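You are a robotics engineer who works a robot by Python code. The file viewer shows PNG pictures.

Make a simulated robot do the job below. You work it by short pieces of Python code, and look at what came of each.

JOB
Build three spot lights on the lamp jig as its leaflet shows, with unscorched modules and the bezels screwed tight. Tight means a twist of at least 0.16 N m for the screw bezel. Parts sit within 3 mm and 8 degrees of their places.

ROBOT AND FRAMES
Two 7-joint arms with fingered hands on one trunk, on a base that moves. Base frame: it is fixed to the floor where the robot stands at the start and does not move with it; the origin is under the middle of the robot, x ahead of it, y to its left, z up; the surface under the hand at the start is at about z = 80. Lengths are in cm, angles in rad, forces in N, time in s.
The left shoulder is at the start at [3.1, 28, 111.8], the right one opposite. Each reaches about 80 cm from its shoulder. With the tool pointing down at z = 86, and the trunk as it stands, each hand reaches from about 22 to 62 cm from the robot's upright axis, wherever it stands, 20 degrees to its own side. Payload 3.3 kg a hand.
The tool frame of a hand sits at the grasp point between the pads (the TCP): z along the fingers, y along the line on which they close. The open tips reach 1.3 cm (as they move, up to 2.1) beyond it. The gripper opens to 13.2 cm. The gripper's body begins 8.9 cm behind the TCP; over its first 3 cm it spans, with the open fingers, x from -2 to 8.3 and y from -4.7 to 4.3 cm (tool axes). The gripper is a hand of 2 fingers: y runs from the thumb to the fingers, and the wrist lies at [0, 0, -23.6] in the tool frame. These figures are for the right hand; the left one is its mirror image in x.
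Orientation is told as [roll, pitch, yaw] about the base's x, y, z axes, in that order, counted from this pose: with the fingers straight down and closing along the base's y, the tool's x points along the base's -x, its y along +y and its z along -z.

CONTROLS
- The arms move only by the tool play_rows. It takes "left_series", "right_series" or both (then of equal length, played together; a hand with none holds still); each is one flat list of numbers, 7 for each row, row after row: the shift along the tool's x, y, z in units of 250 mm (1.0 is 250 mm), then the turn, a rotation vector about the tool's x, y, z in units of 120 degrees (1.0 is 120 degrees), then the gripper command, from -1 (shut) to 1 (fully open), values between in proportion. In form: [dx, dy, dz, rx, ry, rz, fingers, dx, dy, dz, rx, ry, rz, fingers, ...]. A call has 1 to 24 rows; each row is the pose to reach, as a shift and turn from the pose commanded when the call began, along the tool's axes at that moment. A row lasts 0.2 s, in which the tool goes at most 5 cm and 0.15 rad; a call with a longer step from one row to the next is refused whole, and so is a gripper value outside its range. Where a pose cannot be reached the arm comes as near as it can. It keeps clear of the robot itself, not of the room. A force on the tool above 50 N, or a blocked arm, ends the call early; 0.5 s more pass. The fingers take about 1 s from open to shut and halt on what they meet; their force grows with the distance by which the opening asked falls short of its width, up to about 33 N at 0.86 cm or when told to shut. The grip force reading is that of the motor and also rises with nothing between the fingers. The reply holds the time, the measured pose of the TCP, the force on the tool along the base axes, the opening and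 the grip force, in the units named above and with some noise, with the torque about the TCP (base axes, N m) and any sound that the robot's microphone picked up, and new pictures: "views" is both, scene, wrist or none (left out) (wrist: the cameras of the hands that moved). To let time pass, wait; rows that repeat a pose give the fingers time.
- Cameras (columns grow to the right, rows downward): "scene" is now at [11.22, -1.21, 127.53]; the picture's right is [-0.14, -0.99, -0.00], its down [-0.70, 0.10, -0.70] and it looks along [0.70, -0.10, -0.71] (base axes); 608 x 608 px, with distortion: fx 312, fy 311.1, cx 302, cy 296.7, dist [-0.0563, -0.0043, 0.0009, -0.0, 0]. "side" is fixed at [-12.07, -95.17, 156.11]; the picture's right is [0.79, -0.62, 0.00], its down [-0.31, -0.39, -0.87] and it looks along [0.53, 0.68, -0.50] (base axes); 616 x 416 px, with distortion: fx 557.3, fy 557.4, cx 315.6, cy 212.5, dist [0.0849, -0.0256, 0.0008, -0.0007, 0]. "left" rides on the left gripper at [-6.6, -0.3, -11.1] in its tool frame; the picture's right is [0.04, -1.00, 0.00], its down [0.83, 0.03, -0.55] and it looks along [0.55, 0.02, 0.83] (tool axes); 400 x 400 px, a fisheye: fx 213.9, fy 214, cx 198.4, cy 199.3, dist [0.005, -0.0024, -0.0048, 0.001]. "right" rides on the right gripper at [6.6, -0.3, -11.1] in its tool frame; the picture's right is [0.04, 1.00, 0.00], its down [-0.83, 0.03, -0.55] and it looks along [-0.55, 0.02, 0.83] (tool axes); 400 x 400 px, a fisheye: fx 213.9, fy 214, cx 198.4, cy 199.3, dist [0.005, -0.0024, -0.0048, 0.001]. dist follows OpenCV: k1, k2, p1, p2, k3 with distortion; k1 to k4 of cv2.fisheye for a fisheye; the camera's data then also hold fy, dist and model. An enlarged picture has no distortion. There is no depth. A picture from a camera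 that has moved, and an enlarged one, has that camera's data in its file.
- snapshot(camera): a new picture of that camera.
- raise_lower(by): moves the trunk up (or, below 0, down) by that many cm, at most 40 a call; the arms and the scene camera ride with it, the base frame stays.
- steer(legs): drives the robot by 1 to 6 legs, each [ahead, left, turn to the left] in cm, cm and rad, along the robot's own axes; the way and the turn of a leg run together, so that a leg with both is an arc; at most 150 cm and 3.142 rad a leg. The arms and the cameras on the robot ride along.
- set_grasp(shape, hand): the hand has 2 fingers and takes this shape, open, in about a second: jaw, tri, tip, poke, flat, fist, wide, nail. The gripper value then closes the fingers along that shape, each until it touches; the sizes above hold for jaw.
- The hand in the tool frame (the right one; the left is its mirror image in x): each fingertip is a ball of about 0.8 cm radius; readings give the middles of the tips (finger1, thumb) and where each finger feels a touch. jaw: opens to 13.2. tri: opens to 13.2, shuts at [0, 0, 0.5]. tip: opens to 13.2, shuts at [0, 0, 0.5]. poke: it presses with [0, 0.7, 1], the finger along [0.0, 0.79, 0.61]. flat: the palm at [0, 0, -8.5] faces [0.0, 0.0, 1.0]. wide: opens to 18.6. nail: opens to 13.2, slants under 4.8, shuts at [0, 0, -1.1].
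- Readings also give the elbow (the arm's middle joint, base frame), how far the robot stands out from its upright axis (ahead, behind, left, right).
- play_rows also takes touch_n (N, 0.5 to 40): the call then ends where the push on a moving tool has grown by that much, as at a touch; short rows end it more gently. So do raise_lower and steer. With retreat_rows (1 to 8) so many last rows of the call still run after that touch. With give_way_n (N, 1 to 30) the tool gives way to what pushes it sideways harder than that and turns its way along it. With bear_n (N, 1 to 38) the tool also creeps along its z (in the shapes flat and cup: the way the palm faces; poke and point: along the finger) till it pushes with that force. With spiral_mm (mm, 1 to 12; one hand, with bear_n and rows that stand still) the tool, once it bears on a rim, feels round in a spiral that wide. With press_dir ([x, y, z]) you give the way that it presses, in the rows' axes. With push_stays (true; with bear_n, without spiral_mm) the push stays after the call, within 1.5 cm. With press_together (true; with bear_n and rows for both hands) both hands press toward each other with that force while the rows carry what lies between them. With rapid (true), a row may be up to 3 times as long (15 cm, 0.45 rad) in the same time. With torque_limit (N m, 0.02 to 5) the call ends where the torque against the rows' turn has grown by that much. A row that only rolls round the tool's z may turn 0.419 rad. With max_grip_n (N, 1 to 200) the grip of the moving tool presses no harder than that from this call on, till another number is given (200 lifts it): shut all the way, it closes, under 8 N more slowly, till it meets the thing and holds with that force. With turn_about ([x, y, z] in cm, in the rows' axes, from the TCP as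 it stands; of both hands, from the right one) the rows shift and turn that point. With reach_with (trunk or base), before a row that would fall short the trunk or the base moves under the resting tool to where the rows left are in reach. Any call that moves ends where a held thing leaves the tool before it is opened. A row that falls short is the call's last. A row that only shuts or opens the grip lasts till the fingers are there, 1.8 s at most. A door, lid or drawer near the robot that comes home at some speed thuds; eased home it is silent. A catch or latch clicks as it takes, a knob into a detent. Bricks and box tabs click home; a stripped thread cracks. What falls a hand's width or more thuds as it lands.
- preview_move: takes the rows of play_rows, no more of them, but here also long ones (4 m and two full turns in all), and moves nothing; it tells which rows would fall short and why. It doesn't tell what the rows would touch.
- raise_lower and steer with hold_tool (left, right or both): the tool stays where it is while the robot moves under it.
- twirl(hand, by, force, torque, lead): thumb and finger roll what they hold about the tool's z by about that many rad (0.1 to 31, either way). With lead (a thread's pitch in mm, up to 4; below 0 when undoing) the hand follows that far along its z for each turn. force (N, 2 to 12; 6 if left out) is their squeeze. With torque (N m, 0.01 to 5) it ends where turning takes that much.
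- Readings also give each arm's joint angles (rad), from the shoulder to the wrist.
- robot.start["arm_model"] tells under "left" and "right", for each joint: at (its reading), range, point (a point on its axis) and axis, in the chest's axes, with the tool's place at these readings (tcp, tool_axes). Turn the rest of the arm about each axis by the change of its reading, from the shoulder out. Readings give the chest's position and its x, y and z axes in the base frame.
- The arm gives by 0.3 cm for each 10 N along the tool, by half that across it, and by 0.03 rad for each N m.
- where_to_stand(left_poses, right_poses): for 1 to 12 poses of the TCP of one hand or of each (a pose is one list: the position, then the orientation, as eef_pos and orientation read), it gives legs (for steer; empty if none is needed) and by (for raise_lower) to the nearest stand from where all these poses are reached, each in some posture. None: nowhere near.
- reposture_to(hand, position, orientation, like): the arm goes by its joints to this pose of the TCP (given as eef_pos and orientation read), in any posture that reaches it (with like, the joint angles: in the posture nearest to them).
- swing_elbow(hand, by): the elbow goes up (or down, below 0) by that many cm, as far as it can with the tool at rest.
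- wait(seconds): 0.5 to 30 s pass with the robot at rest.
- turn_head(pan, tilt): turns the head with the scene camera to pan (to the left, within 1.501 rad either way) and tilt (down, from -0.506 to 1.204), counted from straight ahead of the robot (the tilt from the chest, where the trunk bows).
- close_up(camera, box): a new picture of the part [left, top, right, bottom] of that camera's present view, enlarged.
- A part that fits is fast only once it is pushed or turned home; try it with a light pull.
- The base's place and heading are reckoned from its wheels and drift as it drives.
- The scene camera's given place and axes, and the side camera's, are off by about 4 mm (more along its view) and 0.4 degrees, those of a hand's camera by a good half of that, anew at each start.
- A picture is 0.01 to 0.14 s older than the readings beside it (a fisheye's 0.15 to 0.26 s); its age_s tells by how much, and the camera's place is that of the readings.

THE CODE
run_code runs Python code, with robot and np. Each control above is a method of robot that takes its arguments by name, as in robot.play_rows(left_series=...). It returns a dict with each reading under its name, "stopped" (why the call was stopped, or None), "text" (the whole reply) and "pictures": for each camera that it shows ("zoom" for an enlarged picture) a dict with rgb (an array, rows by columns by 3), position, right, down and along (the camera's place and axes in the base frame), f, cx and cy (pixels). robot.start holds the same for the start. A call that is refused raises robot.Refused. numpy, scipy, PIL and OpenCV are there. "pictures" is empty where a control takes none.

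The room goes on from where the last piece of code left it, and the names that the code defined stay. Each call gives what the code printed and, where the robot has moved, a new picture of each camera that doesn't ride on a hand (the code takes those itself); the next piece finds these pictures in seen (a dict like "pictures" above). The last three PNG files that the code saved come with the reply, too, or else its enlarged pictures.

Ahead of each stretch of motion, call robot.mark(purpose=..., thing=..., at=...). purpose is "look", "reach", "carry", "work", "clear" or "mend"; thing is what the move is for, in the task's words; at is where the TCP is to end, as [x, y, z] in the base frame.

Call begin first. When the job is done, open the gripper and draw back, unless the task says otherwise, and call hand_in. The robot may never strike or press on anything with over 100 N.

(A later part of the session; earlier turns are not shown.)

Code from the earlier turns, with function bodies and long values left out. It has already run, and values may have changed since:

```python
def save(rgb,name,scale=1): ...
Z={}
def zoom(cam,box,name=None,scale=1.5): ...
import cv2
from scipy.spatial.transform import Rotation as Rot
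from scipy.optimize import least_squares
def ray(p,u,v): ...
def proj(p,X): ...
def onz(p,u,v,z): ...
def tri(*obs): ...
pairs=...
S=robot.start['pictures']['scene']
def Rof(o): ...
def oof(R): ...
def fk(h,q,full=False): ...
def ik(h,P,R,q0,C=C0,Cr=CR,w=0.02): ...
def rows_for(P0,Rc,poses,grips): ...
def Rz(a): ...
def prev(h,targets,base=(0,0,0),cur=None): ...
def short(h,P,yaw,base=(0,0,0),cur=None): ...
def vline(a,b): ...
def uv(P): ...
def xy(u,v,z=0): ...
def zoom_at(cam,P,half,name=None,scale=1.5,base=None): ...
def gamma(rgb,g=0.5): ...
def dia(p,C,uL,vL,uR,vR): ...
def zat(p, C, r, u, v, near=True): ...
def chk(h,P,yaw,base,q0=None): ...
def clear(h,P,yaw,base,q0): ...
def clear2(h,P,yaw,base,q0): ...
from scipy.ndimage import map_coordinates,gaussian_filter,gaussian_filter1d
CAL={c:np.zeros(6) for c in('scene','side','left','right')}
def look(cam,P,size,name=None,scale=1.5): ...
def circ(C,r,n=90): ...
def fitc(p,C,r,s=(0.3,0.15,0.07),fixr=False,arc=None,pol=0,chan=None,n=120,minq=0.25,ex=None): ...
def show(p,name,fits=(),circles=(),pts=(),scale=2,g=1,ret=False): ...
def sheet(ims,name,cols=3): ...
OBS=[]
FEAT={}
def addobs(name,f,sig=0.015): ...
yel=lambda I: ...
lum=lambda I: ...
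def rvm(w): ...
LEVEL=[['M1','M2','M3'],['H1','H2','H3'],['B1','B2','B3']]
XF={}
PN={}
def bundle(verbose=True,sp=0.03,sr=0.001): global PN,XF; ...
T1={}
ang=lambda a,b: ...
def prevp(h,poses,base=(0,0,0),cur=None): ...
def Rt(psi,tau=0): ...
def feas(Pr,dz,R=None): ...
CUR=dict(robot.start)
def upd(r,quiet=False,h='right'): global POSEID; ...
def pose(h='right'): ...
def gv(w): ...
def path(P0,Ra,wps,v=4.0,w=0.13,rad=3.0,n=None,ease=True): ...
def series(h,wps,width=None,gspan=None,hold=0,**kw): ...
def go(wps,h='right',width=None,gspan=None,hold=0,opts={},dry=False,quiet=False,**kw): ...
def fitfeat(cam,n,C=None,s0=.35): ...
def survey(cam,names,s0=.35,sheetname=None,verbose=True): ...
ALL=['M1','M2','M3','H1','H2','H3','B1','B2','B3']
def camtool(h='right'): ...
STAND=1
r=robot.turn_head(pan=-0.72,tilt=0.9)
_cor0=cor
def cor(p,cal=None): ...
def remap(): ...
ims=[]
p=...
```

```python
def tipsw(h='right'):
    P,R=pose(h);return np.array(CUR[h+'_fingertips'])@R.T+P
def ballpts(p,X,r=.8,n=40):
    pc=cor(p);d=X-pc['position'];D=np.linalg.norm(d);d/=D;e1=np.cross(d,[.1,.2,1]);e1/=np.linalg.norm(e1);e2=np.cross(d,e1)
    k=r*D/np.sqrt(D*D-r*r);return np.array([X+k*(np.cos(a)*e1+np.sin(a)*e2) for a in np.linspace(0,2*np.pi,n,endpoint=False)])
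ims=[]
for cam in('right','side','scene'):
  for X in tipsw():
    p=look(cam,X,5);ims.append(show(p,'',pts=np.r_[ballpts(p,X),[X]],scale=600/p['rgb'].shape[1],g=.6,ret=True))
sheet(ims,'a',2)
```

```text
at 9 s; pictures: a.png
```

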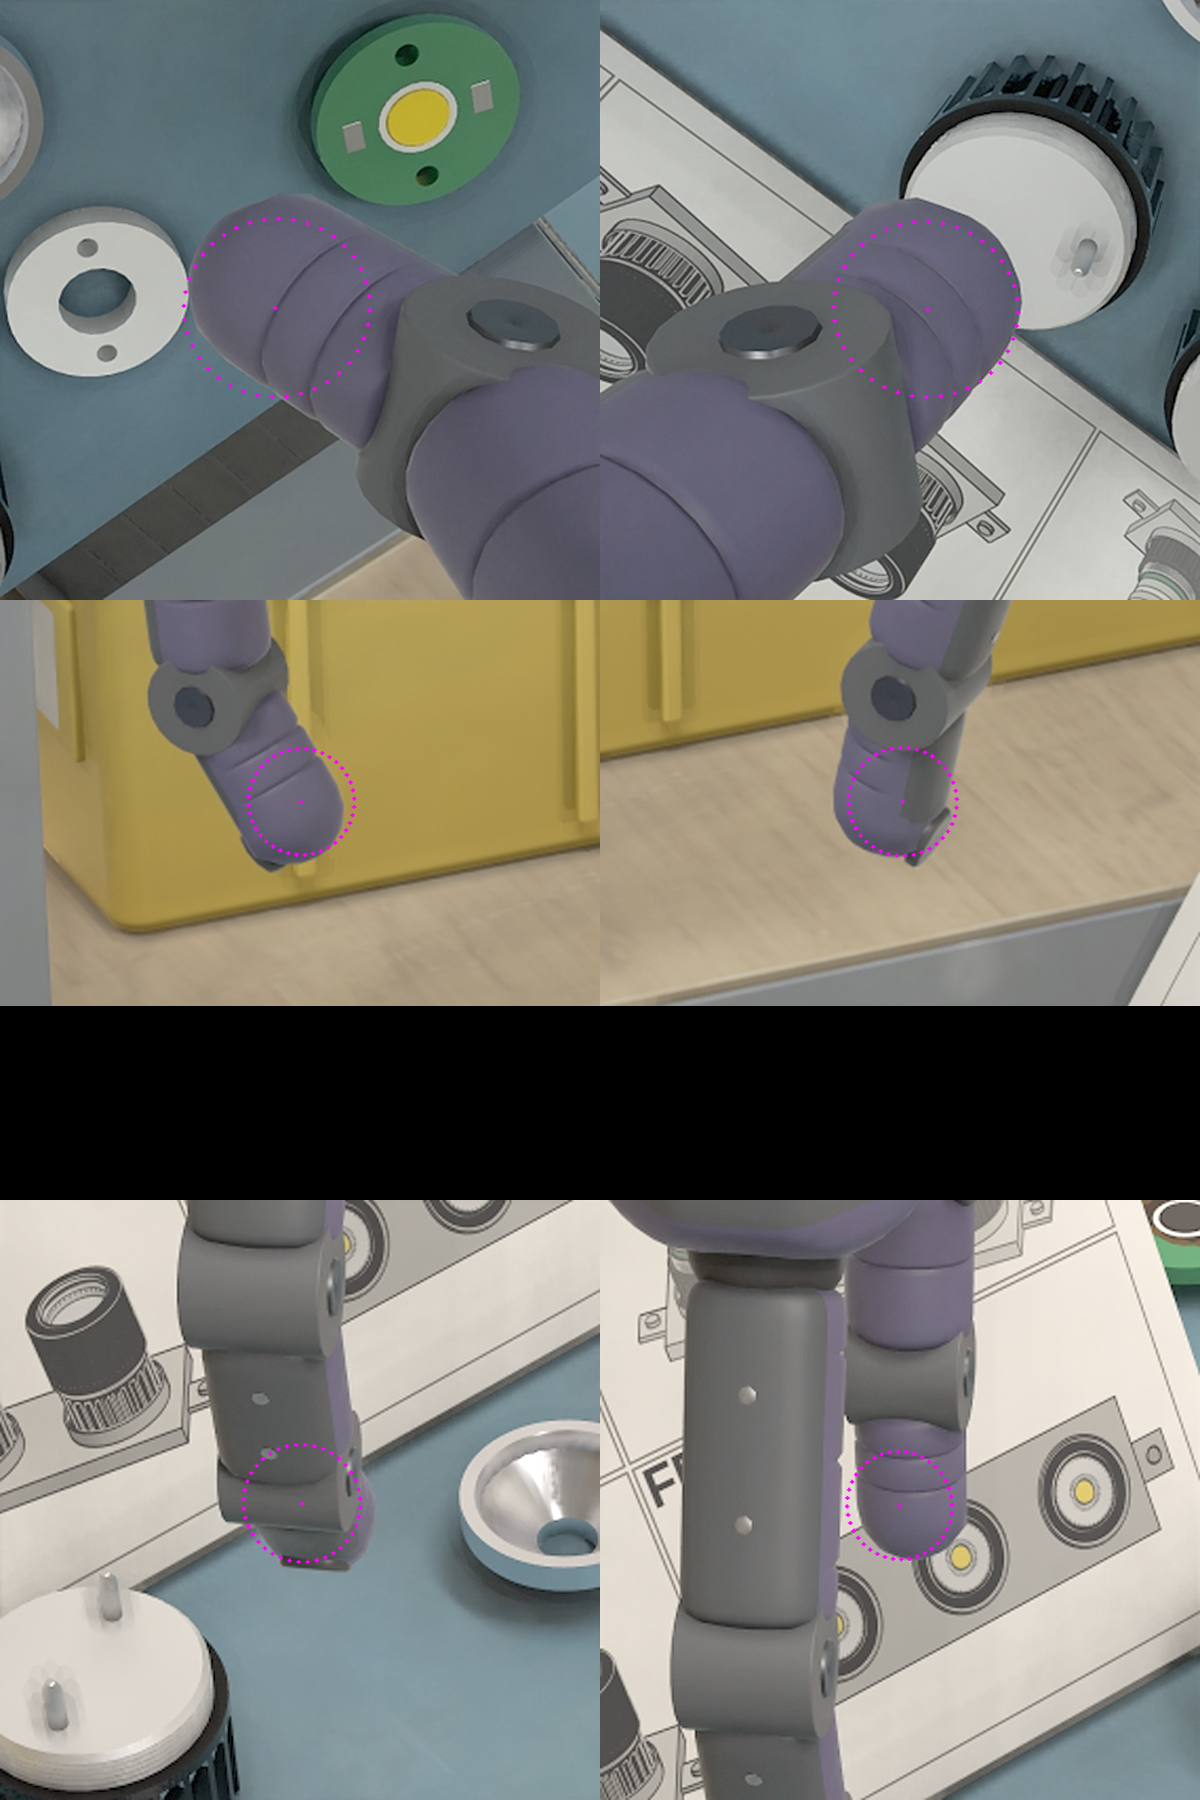

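```python
TIPPIC=[(look('right',X,5),np.array(t)) for X,t in zip(tipsw(),CUR['right_fingertips'])]
ims=[]
for i in range(3):
    r=upd(robot.wait(seconds=0.5),True);a,b,p=camtool()
    M=np.stack([p['right'],p['down'],p['along']],1)
    print(CUR['right_eef_pos'],CUR['right_orientation'],CUR['right_joint angles'],p['position'],a,Rot.from_matrix(b).as_rotvec()*100,Rot.from_matrix(M).as_rotvec()*100)
print(r['text'])
```

```text
[56.31, -1.39, 101.44] [-0.005, -0.004, 0.501] [2.33, 0.532, -2.25, 1.791, -1.18, 0.538, 0.422] [ 50.51  -4.68 112.44] [  6.623  -0.155 -11.026] [-46.508 -44.484 148.404] [135.743 240.163  72.401]
[56.31, -1.39, 101.44] [-0.005, -0.004, 0.501] [2.33, 0.532, -2.25, 1.791, -1.18, 0.538, 0.422] [ 50.51  -4.68 112.44] [  6.623  -0.155 -11.026] [-46.51  -44.478 148.408] [135.751 240.165  72.403]
[56.31, -1.39, 101.44] [-0.005, -0.004, 0.501] [2.33, 0.532, -2.25, 1.791, -1.18, 0.538, 0.422] [ 50.51  -4.68 112.44] [  6.623  -0.155 -11.026] [-46.508 -44.484 148.404] [135.743 240.163  72.401]
clock: 10.2
left_eef_pos: [51.91, 48.44, 108.24]
left_orientation: [-0.002, -0.004, 0.572]
left_force: [-0.3, -0.7, 0.0]
left_mean force: [-0.3, -0.14, -0.13]
left_torque: [0.02, -0.03, -0.03]
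left_grip_width: 4.94
left_grasp_force: 0.1
left_shape: jaw
left_fingertips: [[-0.04, 3.24, 0.47], [0.01, -3.24, 0.5]]
left_joint angles: [2.649, 0.51, -1.918, 2.365, -1.018, 0.763, -0.426]
left_elbow: [48.72, 70.74, 142.52]
right_eef_pos: [56.31, -1.39, 101.44]
right_orientation: [-0.005, -0.004, 0.501]
right_force: [0.8, -0.3, 0.5]
right_mean force: [-0.19, -0.2, -0.14]
right_torque: [0.02, -0.01, 0.0]
right_grip_width: 6.86
right_grasp_force: 0.1
right_shape: jaw
right_fingertips: [[-0.04, 4.24, 0.44], [-0.02, -4.26, 0.57]]
right_joint angles: [2.33, 0.532, -2.25, 1.791, -1.18, 0.538, 0.422]
right_elbow: [36.5, -9.72, 135.96]
trunk travel left (down, up): [-48.0, 28.1]
robot x, y, heading: [23.59, 34.95, -0.23]
stands out: [45.9, 30.1, 46.4, 48.3]
chest position: [24.28, 35.13, 119.86]
chest axes: [[0.9736, -0.2265, -0.0277], [0.2266, 0.974, 0.0003], [0.0269, -0.0066, 0.9996]]
head pan, tilt: [-0.721, 0.902]
at 10 s; pictures: scene, side, 523_zoom.png, 525_zoom.png
```

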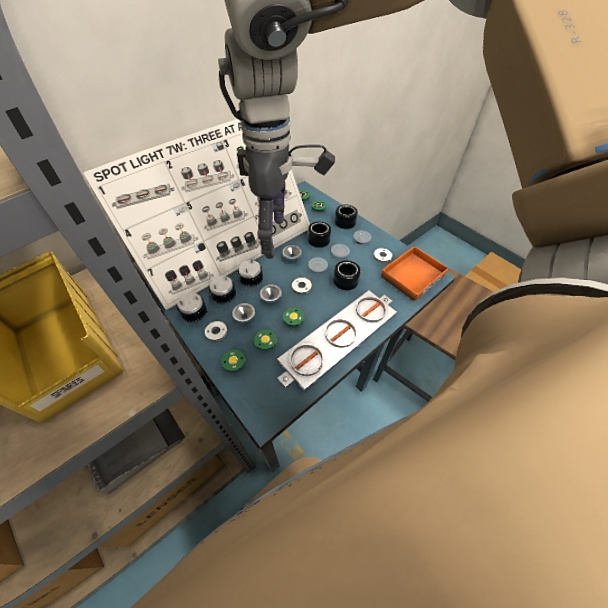

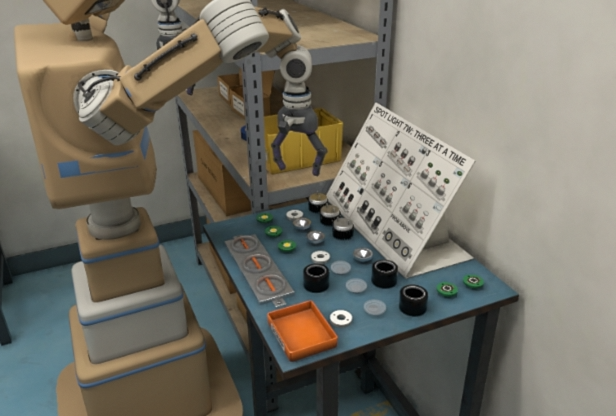

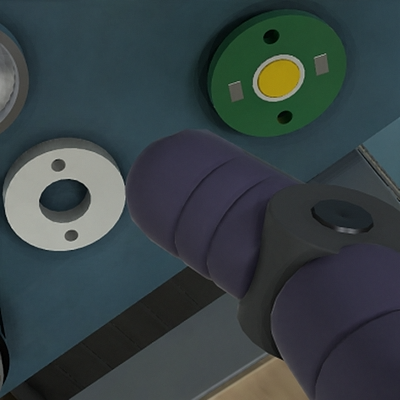

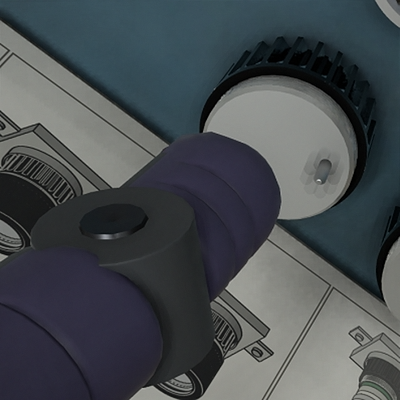

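```python
print([o['p']['position'] for o in OBS if o['p']['cam']=='right'][-1],TIPPIC[0][0]['position'],p['position'])
print([o['p']['along'] for o in OBS if o['p']['cam']=='right'][-1]*100,p['along']*100)
for n in('M1','M3','B1'):
    f=fitfeat('right',n);print(n,f['C']-FEAT[n],f['px'],[o['px'] for o in OBS if o['p']['cam']=='right' and o['name']==n][-1])
    f=fitfeat('scene',n);print(n,f['C']-FEAT[n],f['p']['position'],[o['p']['position'] for o in OBS if o['p']['cam']=='scene' and o['name']==n][-1])
Pc,Rc=fk('right',CUR['right_joint angles']);Cr=np.array(CUR['chest axes']).T;print(Cr@Pc+CUR['chest position'],oof(Cr@Rc))
```

```text
[ 50.51  -4.68 112.44] [ 50.51  -4.68 112.44] [ 50.51  -4.68 112.44]
[ 47.69  28.28 -83.22] [ 47.69  28.28 -83.22]
M1 [ 0.012 -0.006  0.   ] [189.166 209.292] [186.492 175.3  ]
M1 [-0.001  0.036  0.   ] [ 29.99  28.62 134.69] [ 29.99  28.62 134.69]
M3 [ 0.004 -0.021  0.   ] [194.252 217.402] [194.343 217.647]
M3 [-0.003  0.037  0.   ] [ 29.99  28.62 134.69] [ 29.99  28.62 134.69]
B1 [-0.001 -0.044  0.   ] [231.478 243.251] [217.71  211.274]
B1 [-0.003  0.044  0.   ] [ 29.99  28.62 134.69] [ 29.99  28.62 134.69]
[ 55.96   -1.153 101.567] [-0.007 -0.006  0.502]
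at 10 s; pictures: 540_zoom.png, 542_zoom.png, 544_zoom.png
```

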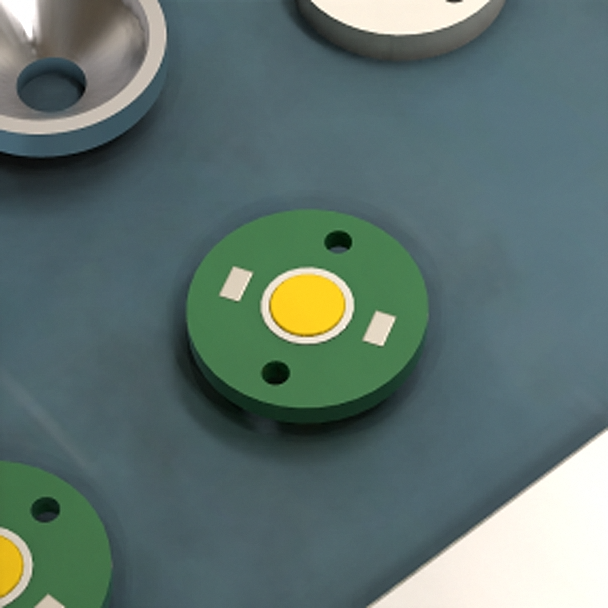

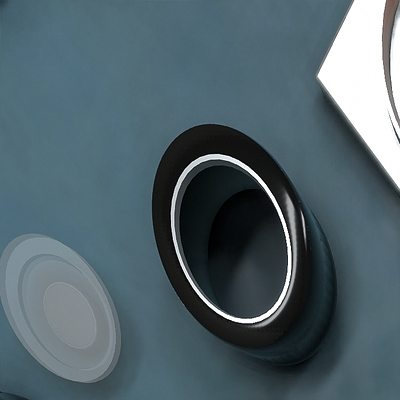

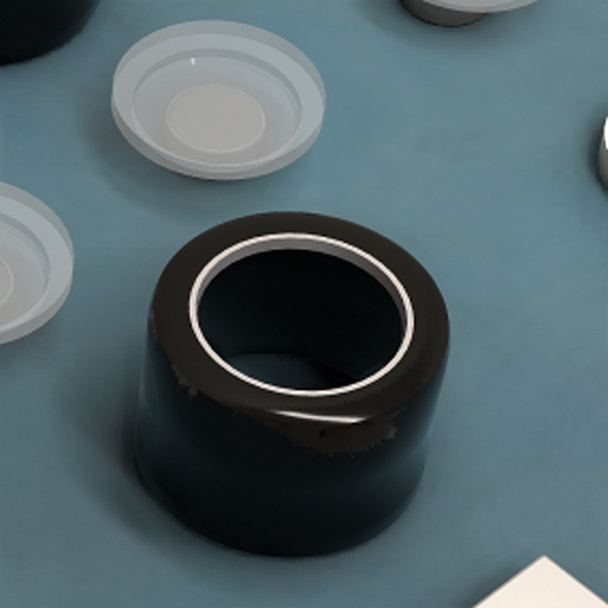

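```python
MOUNT=[camtool()[:2]]
MP=np.array([6.62,-0.17,-11.08]);MR=MOUNT[0][1];U_,_,V_=np.linalg.svd(MR);MR=U_@V_
TIPOBS=[]
for (p,t),X,dd in zip(TIPPIC,tipsw(),[(5.4,-23.8),(-4,-23)]):
    px=proj(cor(p),X)[0]+np.array(dd)/1.5
    q=dict(p);q['right'],q['down'],q['along']=np.eye(3);TIPOBS.append((ray(q,*px)[1],t))
import inspect
def bundle(verbose=True,sp=0.06,sr=0.0012):
    global XF,PN
    cams=['scene','side','left','right'];names=sorted({o['name'] for o in OBS})
    stands=sorted({o['stand'] for o in OBS}-{STAND})
    keys=sorted({(o['p']['cam'],o['pose']) for o in OBS if o['p']['cam']!='side'})
    M=[];P=[];dc=[]
    for o in OBS:
        p=o['p'];m=np.stack([p['right'],p['down'],p['along']],1);U,_,Vt=np.linalg.svd(m);m=U@Vt
        q=dict(p);q['right'],q['down'],q['along']=np.eye(3);dc.append(ray(q,*o['px'])[1]);M.append(m);P.append(p['position'])
    M=np.array(M);P=np.array(P,float);dc=np.array(dc)
    ci=np.array([cams.index(o['p']['cam']) for o in OBS]);ni=np.array([names.index(o['name']) for o in OBS])
    si=np.array([stands.index(o['stand'])+1 if o['stand']!=STAND else 0 for o in OBS])
    ki=np.array([keys.index((o['p']['cam'],o['pose']))+1 if o['p']['cam']!='side' else 0 for o in OBS])
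    sig=np.array([o['sig'] for o in OBS]);X0=np.array([FEAT[n] for n in names])
    pri=np.array([[.4,.4,.6]+[.007]*3]*2+[[.25,.25,.35]+[.005]*3]*2)
    nS,nK,nN=len(stands),len(keys),len(names)
    def un(x):
        return x[:24].reshape(4,6),x[24:24+3*nN].reshape(-1,3),np.r_[np.zeros((1,3)),x[24+3*nN:24+3*nN+3*nS].reshape(-1,3)],np.r_[np.zeros((1,6)),x[24+3*nN+3*nS:].reshape(-1,6)]
    piv=np.array([50,0,0]);LV=[[names.index(n) for n in g if n in names] for g in LEVEL]
    def f(x,raw=False):
        c,X,T,K=un(x);e=c[ci]+K[ki]
        o=P+np.einsum('nij,nj->ni',M,e[:,:3]);d=np.einsum('nij,nj->ni',M,Rot.from_rotvec(e[:,3:]).apply(dc))
        Rs=Rot.from_rotvec(np.c_[0*T[si,:2],T[si,2]]);o=Rs.apply(o-piv)+piv+np.c_[T[si,:2],0*si];d=Rs.apply(d)
        w=X[ni]-o;r=w-d*(w*d).sum(1,keepdims=True)
        if raw: return r
        r=r/sig[:,None];r=r/np.sqrt(np.sqrt(1+(r**2).sum(1,keepdims=True)/9))
        lv=[(X[a,2]-X[g[0],2])/.015 for g in LV for a in g[1:]]
        tp=[];Rc=MR@rvm(c[3,3:]);oc=MP+MR@c[3,:3]
        for dd,t in TIPOBS:
            dd=Rc@dd;w=t-oc;tp+=list((w-dd*(w@dd))/.04)
        return np.r_[r.ravel(),(c/pri).ravel(),(T[1:]/[2,2,.03]).ravel(),(K[1:]/([sp]*3+[sr]*3)).ravel(),lv,(X-X0).ravel()/3.0,tp]
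    x0=np.r_[np.array([CAL[c] for c in cams]).ravel(),X0.ravel(),np.array([XF.get(s,np.zeros(3)) for s in stands]).ravel(),np.array([PN.get(k,np.zeros(6)) for k in keys]).ravel()]
    so=least_squares(f,x0,method='lm',x_scale='jac');c,X,T,K=un(so.x)
    cov=np.sqrt(np.diag(np.linalg.inv(so.jac.T@so.jac)));sc,sX,_,_=un(cov)
    for i,k in enumerate(cams): CAL[k]=c[i].copy()
    for i,n in enumerate(names): FEAT[n]=X[i].copy()
    XF={s:T[i+1].copy() for i,s in enumerate(stands)};PN={k:K[i+1].copy() for i,k in enumerate(keys)}
    r=np.linalg.norm(f(so.x,True),axis=1)
    if verbose:
        for i,k in enumerate(cams):
            if k in('scene','right'): print(k,c[i]*[1,1,1,100,100,100],'+-',sc[i]*[1,1,1,100,100,100])
        print('rms %.3f'%np.sqrt((r**2).mean()),'worst',[(OBS[i]['name'],OBS[i]['p']['cam'],OBS[i]['pose'],float(round(r[i],3))) for i in np.argsort(-r)[:3]],'XF',XF,'cost %.1f'%so.cost,len(OBS),'tips',so.fun[-3*len(TIPOBS):]*.04)
        if verbose>1:
            for i,n in enumerate(names): print(n,X[i],sX[i])
            for k,v in list(PN.items())[-6:]: print(k,v*[1,1,1,1000,1000,1000])
bundle(2);remap()
for k in('N1','N2','N3','S1','S2','S3'): print(k,T1[k])
```

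```text
scene [ 0.575 -0.019  0.242  0.629 -0.067  0.12 ] +- [0.092 0.086 0.101 0.112 0.163 0.151]
right [ 0.046  0.031 -0.254 -0.133  0.134  0.048] +- [0.035 0.033 0.077 0.117 0.143 0.171]
rms 0.005 worst [('M3', 'left', 2, 0.015), ('H2', 'left', 2, 0.013), ('B1', 'right', 1, 0.012)] XF {0: array([-0.585, -0.635, -0.002])} cost 16.2 90 tips [-0.03  -0.029 -0.006 -0.013  0.029  0.003]
B1 [ 49.179 -16.671  84.296] [0.08  0.07  0.106]
B2 [ 62.095 -24.894  84.293] [0.099 0.086 0.107]
B3 [ 60.272 -35.241  84.292] [0.112 0.1   0.107]
H1 [63.46  10.801 81.094] [0.085 0.075 0.112]
H2 [56.359 -9.203 81.092] [0.079 0.066 0.112]
H3 [ 45.865 -28.996  81.094] [0.096 0.087 0.112]
M1 [55.735 13.727 81.643] [0.077 0.071 0.111]
M2 [53.758  6.712 81.643] [0.073 0.064 0.111]
M3 [52.504 -0.931 81.641] [0.072 0.061 0.11 ]
('right', 2) [-0.071  0.014  0.015 -0.505 -0.865  0.022]
('right', 4) [-0.003 -0.027  0.015  0.003 -0.103 -0.34 ]
('scene', 0) [ 0.007 -0.002 -0.01   0.079 -0.045 -0.018]
('scene', 1) [ 0.009 -0.     0.001 -0.002 -0.032  0.062]
('scene', 2) [ 0.011  0.     0.013 -0.07  -0.009  0.042]
('scene', 4) [-0.015  0.002 -0.002  0.177  0.066 -0.05 ]
N1 [44.569  5.702 82.052]
N2 [42.491 -3.001 81.992]
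N3 [ 40.425 -11.725  81.928]
S1 [70.989 10.045 84.111]
S2 [69.2    2.778 84.113]
S3 [67.409 -4.491 84.121]
at 10 s; pictures: none, as the robot has not moved
```

```python
def prep(p):
    pc=dict(cor(p));pc['scale']=1;return pc,np.sqrt(np.asarray(p['rgb'],float))*16
def edges(pc,I,C,r,si,side='all',half=1.3,pol=0,chan=None,n=96,minq=.3,Rm=None,mask=None):
    Rm=np.eye(3) if Rm is None else Rm
    a=np.linspace(0,2*np.pi,n,endpoint=False);d=Rm.T@(pc['position']-C);a0=np.arctan2(d[1],d[0])
    if side!='all':
        cs={'near':[a0],'far':[a0+np.pi],'sides':[a0+np.pi/2,a0-np.pi/2]}[side];m=np.zeros(n,bool)
        for c_ in cs: m|=np.abs((a-c_+np.pi)%(2*np.pi)-np.pi)<=half
        a=a[m]
    U=np.stack([np.cos(a),np.sin(a),0*a],1)@Rm.T
    if mask is not None: U=U[mask(C+r*U)]
    pxcm=np.linalg.norm(np.diff(proj(pc,[C,C+0.1*pc['right']]),axis=0))*10
    pad=3.5/pxcm;ts=np.arange(-si-pad,si+pad,0.35/pxcm)
    J=I if chan is None else chan(I)[...,None]
    X=C+(r+ts[None,:,None])*U[:,None,:];px=proj(pc,X.reshape(-1,3));H,W=I.shape[:2]
    ins=((px[:,0]>0)&(px[:,0]<W-1)&(px[:,1]>0)&(px[:,1]<H-1)).reshape(len(U),-1).all(1)
    pr_=np.stack([map_coordinates(J[...,k],[px[:,1],px[:,0]],order=1,mode='nearest') for k in range(J.shape[2])],-1).reshape(len(U),len(ts),-1)
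    g=gaussian_filter1d(pr_,3,axis=1,order=1)
    G0=np.linalg.norm(g,axis=2) if pol==0 else np.maximum(pol*g.mean(2),0)
    G=G0.copy();G[:,np.abs(ts)>si]=0;j=np.clip(G.argmax(1),1,len(ts)-2);ii=np.arange(len(U));w=G0[ii,j]
    den=G0[ii,j-1]-2*w+G0[ii,j+1];off=np.clip(np.where(den<0,0.5*(G0[ii,j-1]-G0[ii,j+1])/np.minimum(den,-1e-9),0),-1,1)
    t=ts[j]+off*(ts[1]-ts[0]);ok=ins&(w>minq*np.percentile(w,70))&(w>=G0[ii,j-1])&(w>=G0[ii,j+1])&(w>.15)
    E=(C+(r+t[:,None])*U)[ok];D=E-pc['position'];return D/np.linalg.norm(D,axis=1,keepdims=True),len(U),pxcm
def fitm(pics,C,spec,s=(.25,.12,.05),freez=False,freer=False,tilt=False,yaw=None,mask=None,Rm0=None):
    """spec: circles dict(r, dz, dx, side, half, pol, chan); dx lies along the part's own x (pin line) at angle yaw"""
    PP=[prep(p) for p in pics];x=np.r_[C,yaw or 0,0,0,[e['r'] for e in spec]].astype(float)
    if Rm0 is not None: x[4:6]=Rm0
    free=[0,1]+([2] if freez else [])+([3] if yaw is not None else [])+([4,5] if tilt else [])+([6+i for i in range(len(spec))] if freer else [])
    def frame(x): return rvm([x[4],x[5],0])@Rz(x[3])
    for si in s:
        ED=[];Rm=frame(x);tot=0
        for pc,I in PP:
            for i,e in enumerate(spec):
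                Ce=x[:3]+Rm@[e.get('dx',0),0,e.get('dz',0)]
                D,n_,pxcm=edges(pc,I,Ce,x[6+i],min(si,e.get('smax',9)),e.get('side','all'),e.get('half',1.3),e.get('pol',0),e.get('chan'),e.get('n',96),Rm=Rm,mask=mask);tot+=n_
                if len(D): ED.append((pc['position'],D,i,pxcm))
        def f(y):
            z=x.copy();z[free]=y;Rm=frame(z);out=[]
            for o,D,i,pxcm in ED:
                e=spec[i];Ce=z[:3]+Rm@[e.get('dx',0),0,e.get('dz',0)];nn=Rm[:,2]
                X=o+D*((Ce-o)@nn/(D@nn))[:,None];out.append(np.linalg.norm(X-Ce,axis=1)-z[6+i])
            return np.concatenate(out)
        best=None
        for k in range(6 if si>.1 else 1):
            y0=x[free].copy()
            if k: y0[:2]+=np.random.randn(2)*si*.5
            so=least_squares(f,y0,loss='cauchy',f_scale=max(.012,si*.1))
            if best is None or so.cost<best.cost: best=so
        x[free]=best.x;res=f(best.x)
    inl=np.abs(res)<.025;Rm=frame(x)
    return dict(C=x[:3].copy(),yaw=x[3],tilt=x[4:6].copy(),r=x[6:].copy(),rms=float(np.sqrt(np.mean(res[inl]**2))),frac=inl.sum()/tot,pics=pics,Rm=Rm,spec=spec)
def mpts(f,n=40):
    out=[]
    for e,r in zip(f['spec'],f['r']):
        a=np.linspace(0,2*np.pi,n if r>.5 else 12,endpoint=False)
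        out.append(f['C']+(np.c_[e.get('dx',0)+r*np.cos(a),r*np.sin(a),e.get('dz',0)+0*a])@f['Rm'].T)
    return np.concatenate(out)
def draw(p,X,W=600,g=1,col=(255,0,0),X2=()):
    sc=W/p['rgb'].shape[1];pc=dict(cor(p));pc['scale']=sc
    im=cv2.resize(gamma(p['rgb'],g),None,fx=sc,fy=sc,interpolation=cv2.INTER_CUBIC)
    for XX,cc in((X,col),(X2,(0,255,255))):
        if len(XX):
            for u,v in proj(pc,XX):
                if abs(u)<5000 and abs(v)<5000: cv2.circle(im,(int(round(u*16)),int(round(v*16))),14,cc,-1,cv2.LINE_AA,4)
    return im
def pf(n,f): print(n,f['C'],'yaw %.1f'%np.degrees(f['yaw']),'tilt',np.degrees(f['tilt']),'r',f['r'],'rms %.3f frac %.2f'%(f['rms'],f['frac']))
NEST=[dict(r=2.88,side='far',half=1.5,pol=1,chan=lum),dict(r=3.08,side='near',half=1.3,pol=-1,chan=lum)]
SINK=[dict(r=2.46,dz=-.97,side='near',half=1.35,pol=-1,chan=lum)]
ims=[]
for n in('N1','N2','N3'):
    p=look('scene',T1[n],8);f=fitm([p],np.r_[T1[n][:2],82.0],NEST,s=(.15,.08,.05),freer=True);pf(n,f);ims.append(draw(p,mpts(f)))
for n in('S1','S2','S3'):
    p=look('scene',T1[n],8);f=fitm([p],np.r_[T1[n][:2],84.1],SINK,freer=True);pf(n,f);ims.append(draw(p,mpts(f)))
for n in('N1','N2'):
    p=look('right',T1[n],8);f=fitm([p],np.r_[T1[n][:2],82.0],NEST,s=(.15,.08,.05),freer=True);pf(n,f)
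for n in('S1','S2'):
    p=look('right',T1[n],8);f=fitm([p],np.r_[T1[n][:2],84.1],SINK,freer=True);pf(n,f)
sheet(ims,'a',3)
```

```text
N1 [44.62   5.601 82.   ] yaw 0.0 tilt [0. 0.] r [2.972 3.127] rms 0.004 frac 1.00
N2 [42.484 -3.145 82.   ] yaw 0.0 tilt [0. 0.] r [2.968 3.13 ] rms 0.005 frac 1.00
N3 [ 40.347 -11.886  82.   ] yaw 0.0 tilt [0. 0.] r [2.972 3.125] rms 0.005 frac 1.00
S1 [70.99  10.011 84.1  ] yaw 0.0 tilt [0. 0.] r [2.43] rms 0.006 frac 1.00
S2 [69.22   2.737 84.1  ] yaw 0.0 tilt [0. 0.] r [2.441] rms 0.007 frac 1.00
S3 [67.457 -4.542 84.1  ] yaw 0.0 tilt [0. 0.] r [2.451] rms 0.007 frac 1.00
N1 [44.541  5.791 82.   ] yaw 0.0 tilt [0. 0.] r [2.989 3.148] rms 0.005 frac 0.98
N2 [42.391 -3.006 82.   ] yaw 0.0 tilt [0. 0.] r [2.988 3.143] rms 0.005 frac 0.94
S1 [71.019 10.038 84.1  ] yaw 0.0 tilt [0. 0.] r [2.432] rms 0.004 frac 1.00
S2 [69.233  2.764 84.1  ] yaw 0.0 tilt [0. 0.] r [2.423] rms 0.005 frac 1.00
at 10 s; pictures: a.png
```

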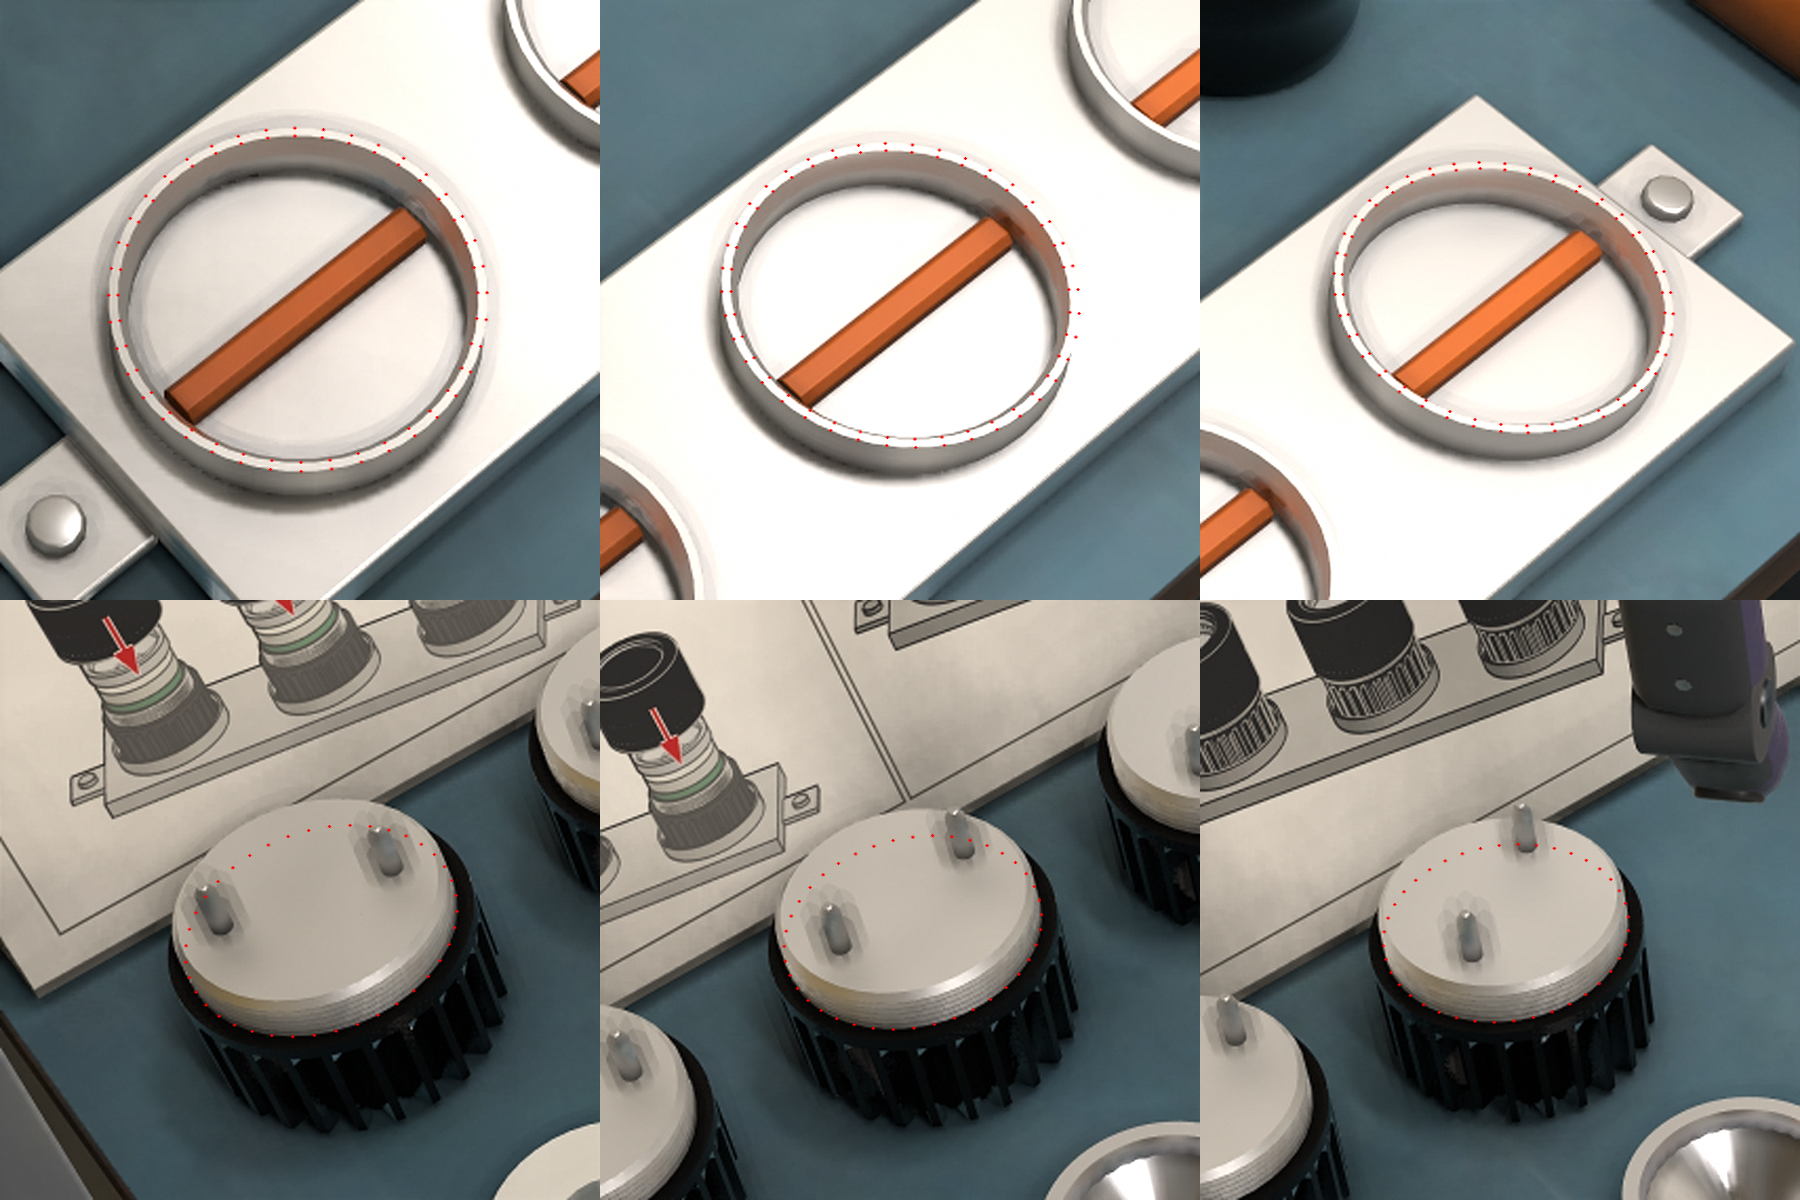

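```python
NEST[0]['r']=2.96;NEST[1]['r']=3.115;SINK[0]['r']=2.43
def obsm(name,f,sig=.02):
    for p in f['pics']: addobs(name,dict(p=p,px=proj(dict(cor(p),scale=1),f['C'])[0],C=f['C']),sig)
for n in('N1','N2','N3'):
    for cam in(('scene','right') if n!='N3' else ('scene',)):
        f=fitm([look(cam,T1[n],8)],np.r_[T1[n][:2]+[.05,0],82.15],NEST,s=(.15,.08,.05));pf(n,f);obsm(n,f)
LEVEL.append(['N1','N2','N3']);bundle()
for n in('N1','N2','N3'): print(FEAT[n])
print(ang(FEAT['N1'],FEAT['N3']))
S3c=np.array([67.45,-4.53])
robot.mark(purpose='reach',thing='heat sink',at=[67.45,-4.53,83.3])
R=Rt(42)
go([(np.r_[S3c,90.5],R),(np.r_[S3c,83.3],R)],v=[4,1.6],rad=3.5);
```

```text
N1 [44.577  5.666 82.15 ] yaw 0.0 tilt [0. 0.] r [2.96  3.115] rms 0.005 frac 1.00
N1 [44.584  5.738 82.15 ] yaw 0.0 tilt [0. 0.] r [2.96  3.115] rms 0.013 frac 0.73
N2 [42.445 -3.052 82.15 ] yaw 0.0 tilt [0. 0.] r [2.96  3.115] rms 0.005 frac 1.00
N2 [42.423 -3.008 82.15 ] yaw 0.0 tilt [0. 0.] r [2.96  3.115] rms 0.013 frac 0.88
N3 [ 40.317 -11.773  82.15 ] yaw 0.0 tilt [0. 0.] r [2.96  3.115] rms 0.005 frac 1.00
scene [ 0.569 -0.026  0.234  0.631 -0.07   0.123] +- [0.091 0.085 0.099 0.111 0.16  0.15 ]
right [ 0.045  0.03  -0.255 -0.138  0.141  0.044] +- [0.035 0.033 0.077 0.115 0.14  0.17 ]
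rms 0.005 worst [('M3', 'left', 2, 0.015), ('H2', 'left', 2, 0.013), ('B1', 'right', 1, 0.012)] XF {0: array([-0.584, -0.64 , -0.002])} cost 16.5 95 tips [-0.03  -0.03  -0.006 -0.013  0.028  0.002]
[44.586  5.698 82.252]
[42.447 -3.012 82.252]
[ 40.326 -11.718  82.252]
76.25455329340251
t=12.4 stop: None P [67.51 -4.46 83.19] o [0.002 0.    0.502] F [0.2, -1.0, -0.4] T [0.0, 0.01, -0.02] w 6.86 gf 0.0 tips [[-0.04, 4.24, 0.44], [-0.02, -4.26, 0.57]]
   q [1.656, 0.215, -2.236, 0.787, -1.117, 0.49, -0.061] elbow uv [ 46.264   7.964 119.56 ]
   | right joints allow a turn about the tool's z of: [3.491, -3.142]
at 12 s; pictures: scene, side, 571_zoom.png, 573_zoom.png, 575_zoom.png
```

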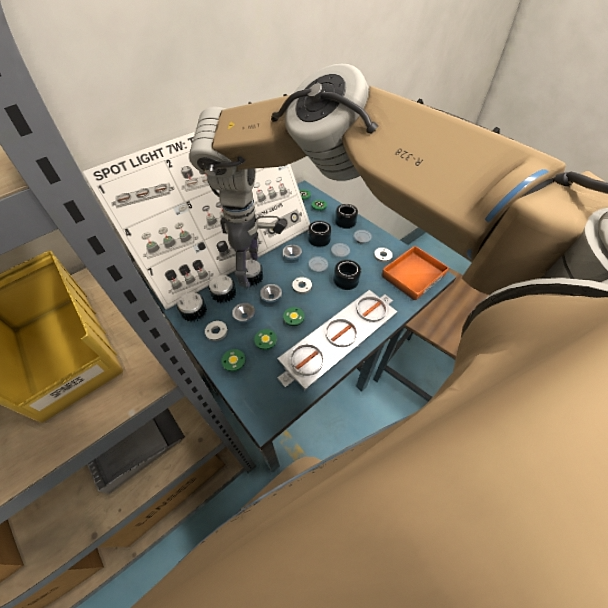

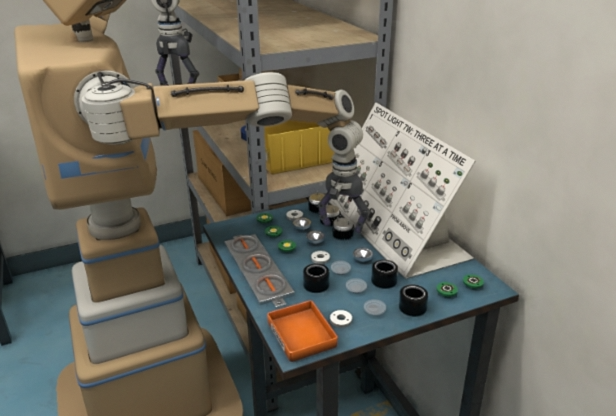

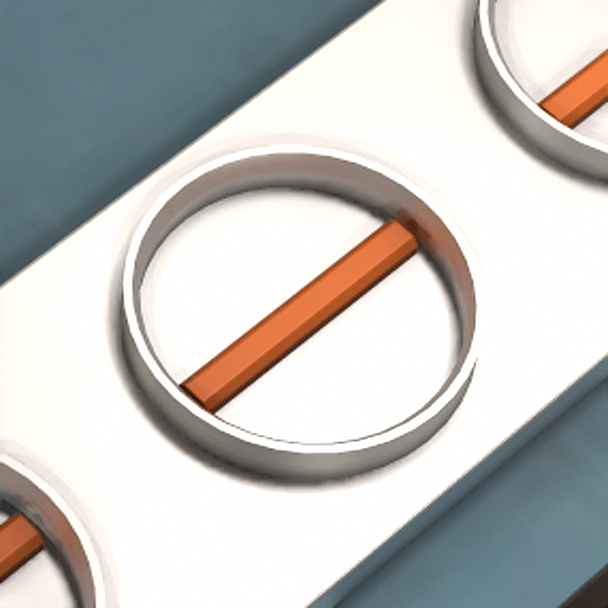

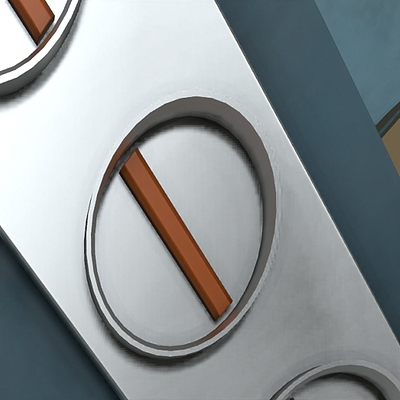

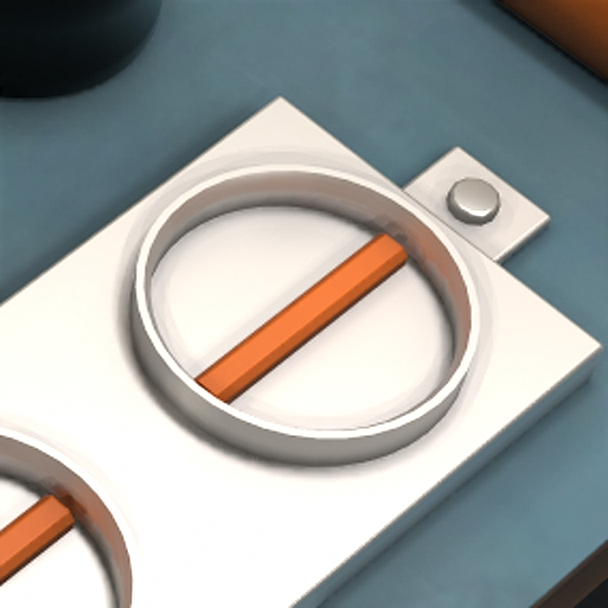

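```python
def intool(X,h='right'):
    P,R=pose(h);return R.T@(np.array(X)-P)
def toolpose_cam():
    p=robot.snapshot(camera='right')['pictures']['right'];M=np.stack([p['right'],p['down'],p['along']],1)
    U,_,Vt=np.linalg.svd(M);R=U@Vt@MR.T;return p['position']-R@MP,R
def intoolc(X):
    P,R=toolpose_cam();return R.T@(np.array(X)-P)
MOUNT.append(camtool()[:2]);print(MOUNT[-1][0])
p=look('right',np.r_[S3c,84],8.5,'g');
f=fitm([p],np.r_[S3c,84.1],SINK);pf('S3',f);print(intoolc(f['C']))
f2=fitm([p],np.r_[S3c,84.1],SINK,freer=True);pf('S3',f2)
ps=look('scene',np.r_[S3c,83.5],9);fs=fitm([ps],np.r_[S3c,84.1],SINK);pf('S3 scene',fs)
sheet([draw(p,mpts(f),900,.7),draw(ps,mpts(fs),900,.7)],'a',2)
```

```text
[  6.681  -0.2   -11.2  ]
S3 [67.328 -4.583 84.1  ] yaw 0.0 tilt [0. 0.] r [2.43] rms 0.012 frac 0.83
[ 0.145  0.014 -0.797]
S3 [67.27  -4.609 84.1  ] yaw 0.0 tilt [0. 0.] r [2.374] rms 0.006 frac 0.98
S3 scene [67.442 -4.539 84.1  ] yaw 0.0 tilt [0. 0.] r [2.43] rms 0.007 frac 0.66
at 12 s; pictures: a.png
```

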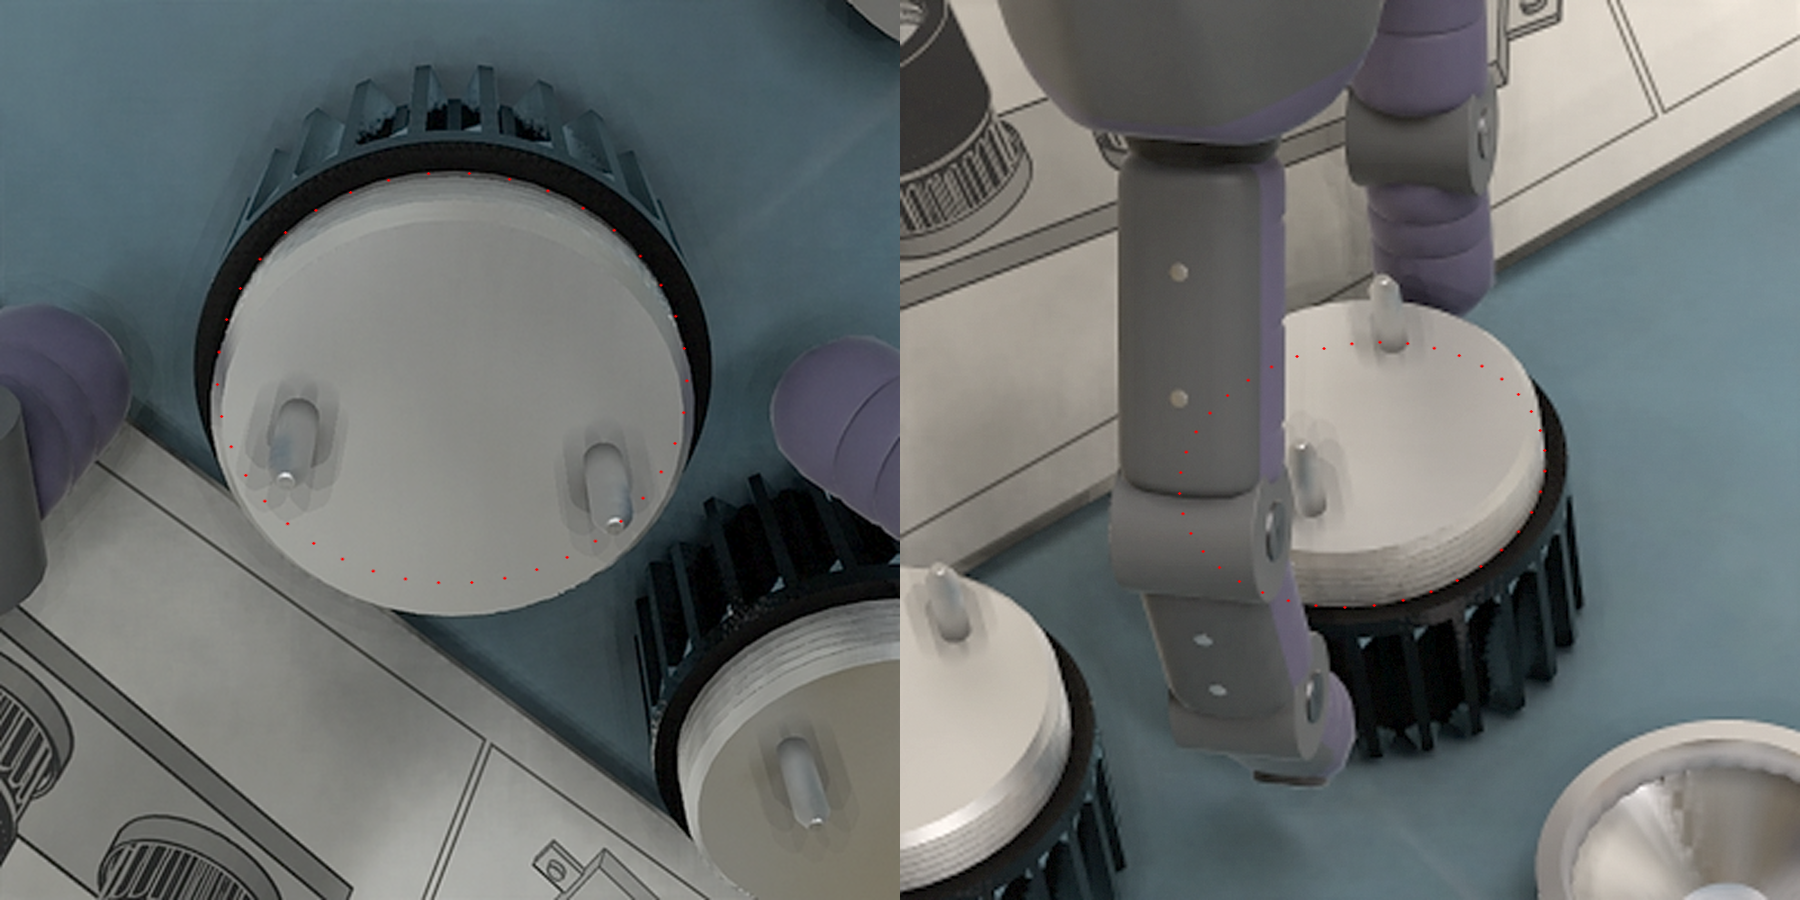

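```python
def sc(p,W): return dict(cor(p),scale=W/p['rgb'].shape[1])
a=tri((sc(p,900),287,480),(sc(ps,900),485,278));b=tri((sc(p,900),614,526),(sc(ps,900),401,443))
print(a,b,np.linalg.norm(a[0]-b[0]),ang(a[0],b[0]),(a[0]+b[0])/2)
for k in'123': print(np.linalg.norm(T1['S%sa_tip'%k]-T1['S%sb_tip'%k]),np.linalg.norm(T1['M%sa'%k]-T1['M%sb'%k]),np.linalg.norm(T1['H%sa'%k]-T1['H%sb'%k]),T1['S%sa_tip'%k][2])
ims=[]
for X in(a[0],b[0]):
    q=look('right',X-[0,0,.5],2.2);ims.append(draw(q,[X],500,.8))
sheet(ims,'a',2)
COL=[dict(r=2.43,dz=-.97,side='near',half=.9,pol=-1,chan=lum),dict(r=2.76,dz=-.97,side='near',half=1.6,pol=1,chan=lum),dict(r=2.3,dz=0,side='near',half=1.6,pol=0,chan=lum,smax=.08)]
f=fitm([p],np.r_[S3c,84.1],COL,freer=True,s=(.15,.08,.04));pf('right',f)
fs=fitm([ps],np.r_[S3c,84.1],COL[:1],freer=True,s=(.15,.08,.04));pf('scene',fs)
save(draw(p,mpts(f),1000,.7),'b.png')
survey('right',['H1','H2','M3','M2'])
```

```text
(array([67.872, -5.992, 85.227]), array([0.096, 0.096])) (array([66.828, -3.158, 85.137]), array([0.091, 0.091])) 3.020928749355144 110.21456910667168 [67.35  -4.575 85.182]
3.104275360263691 3.093580481046616 3.057302883474939 85.30184981573484
3.115257682015764 3.0815591014697423 3.1094470068351323 85.3091137946658
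3.0531410110897097 3.106076441203173 3.087736700370077 85.31546616144104
right [67.259 -4.615 84.1  ] yaw 0.0 tilt [0. 0.] r [2.363 2.664 2.256] rms 0.007 frac 0.78
scene [67.477 -4.551 84.1  ] yaw 0.0 tilt [0. 0.] r [2.464] rms 0.006 frac 0.74
right H1 [-0.113 -0.504  0.   ] 0.911 0.004 1.00 skip
at 12 s; pictures: a.png, b.png
```

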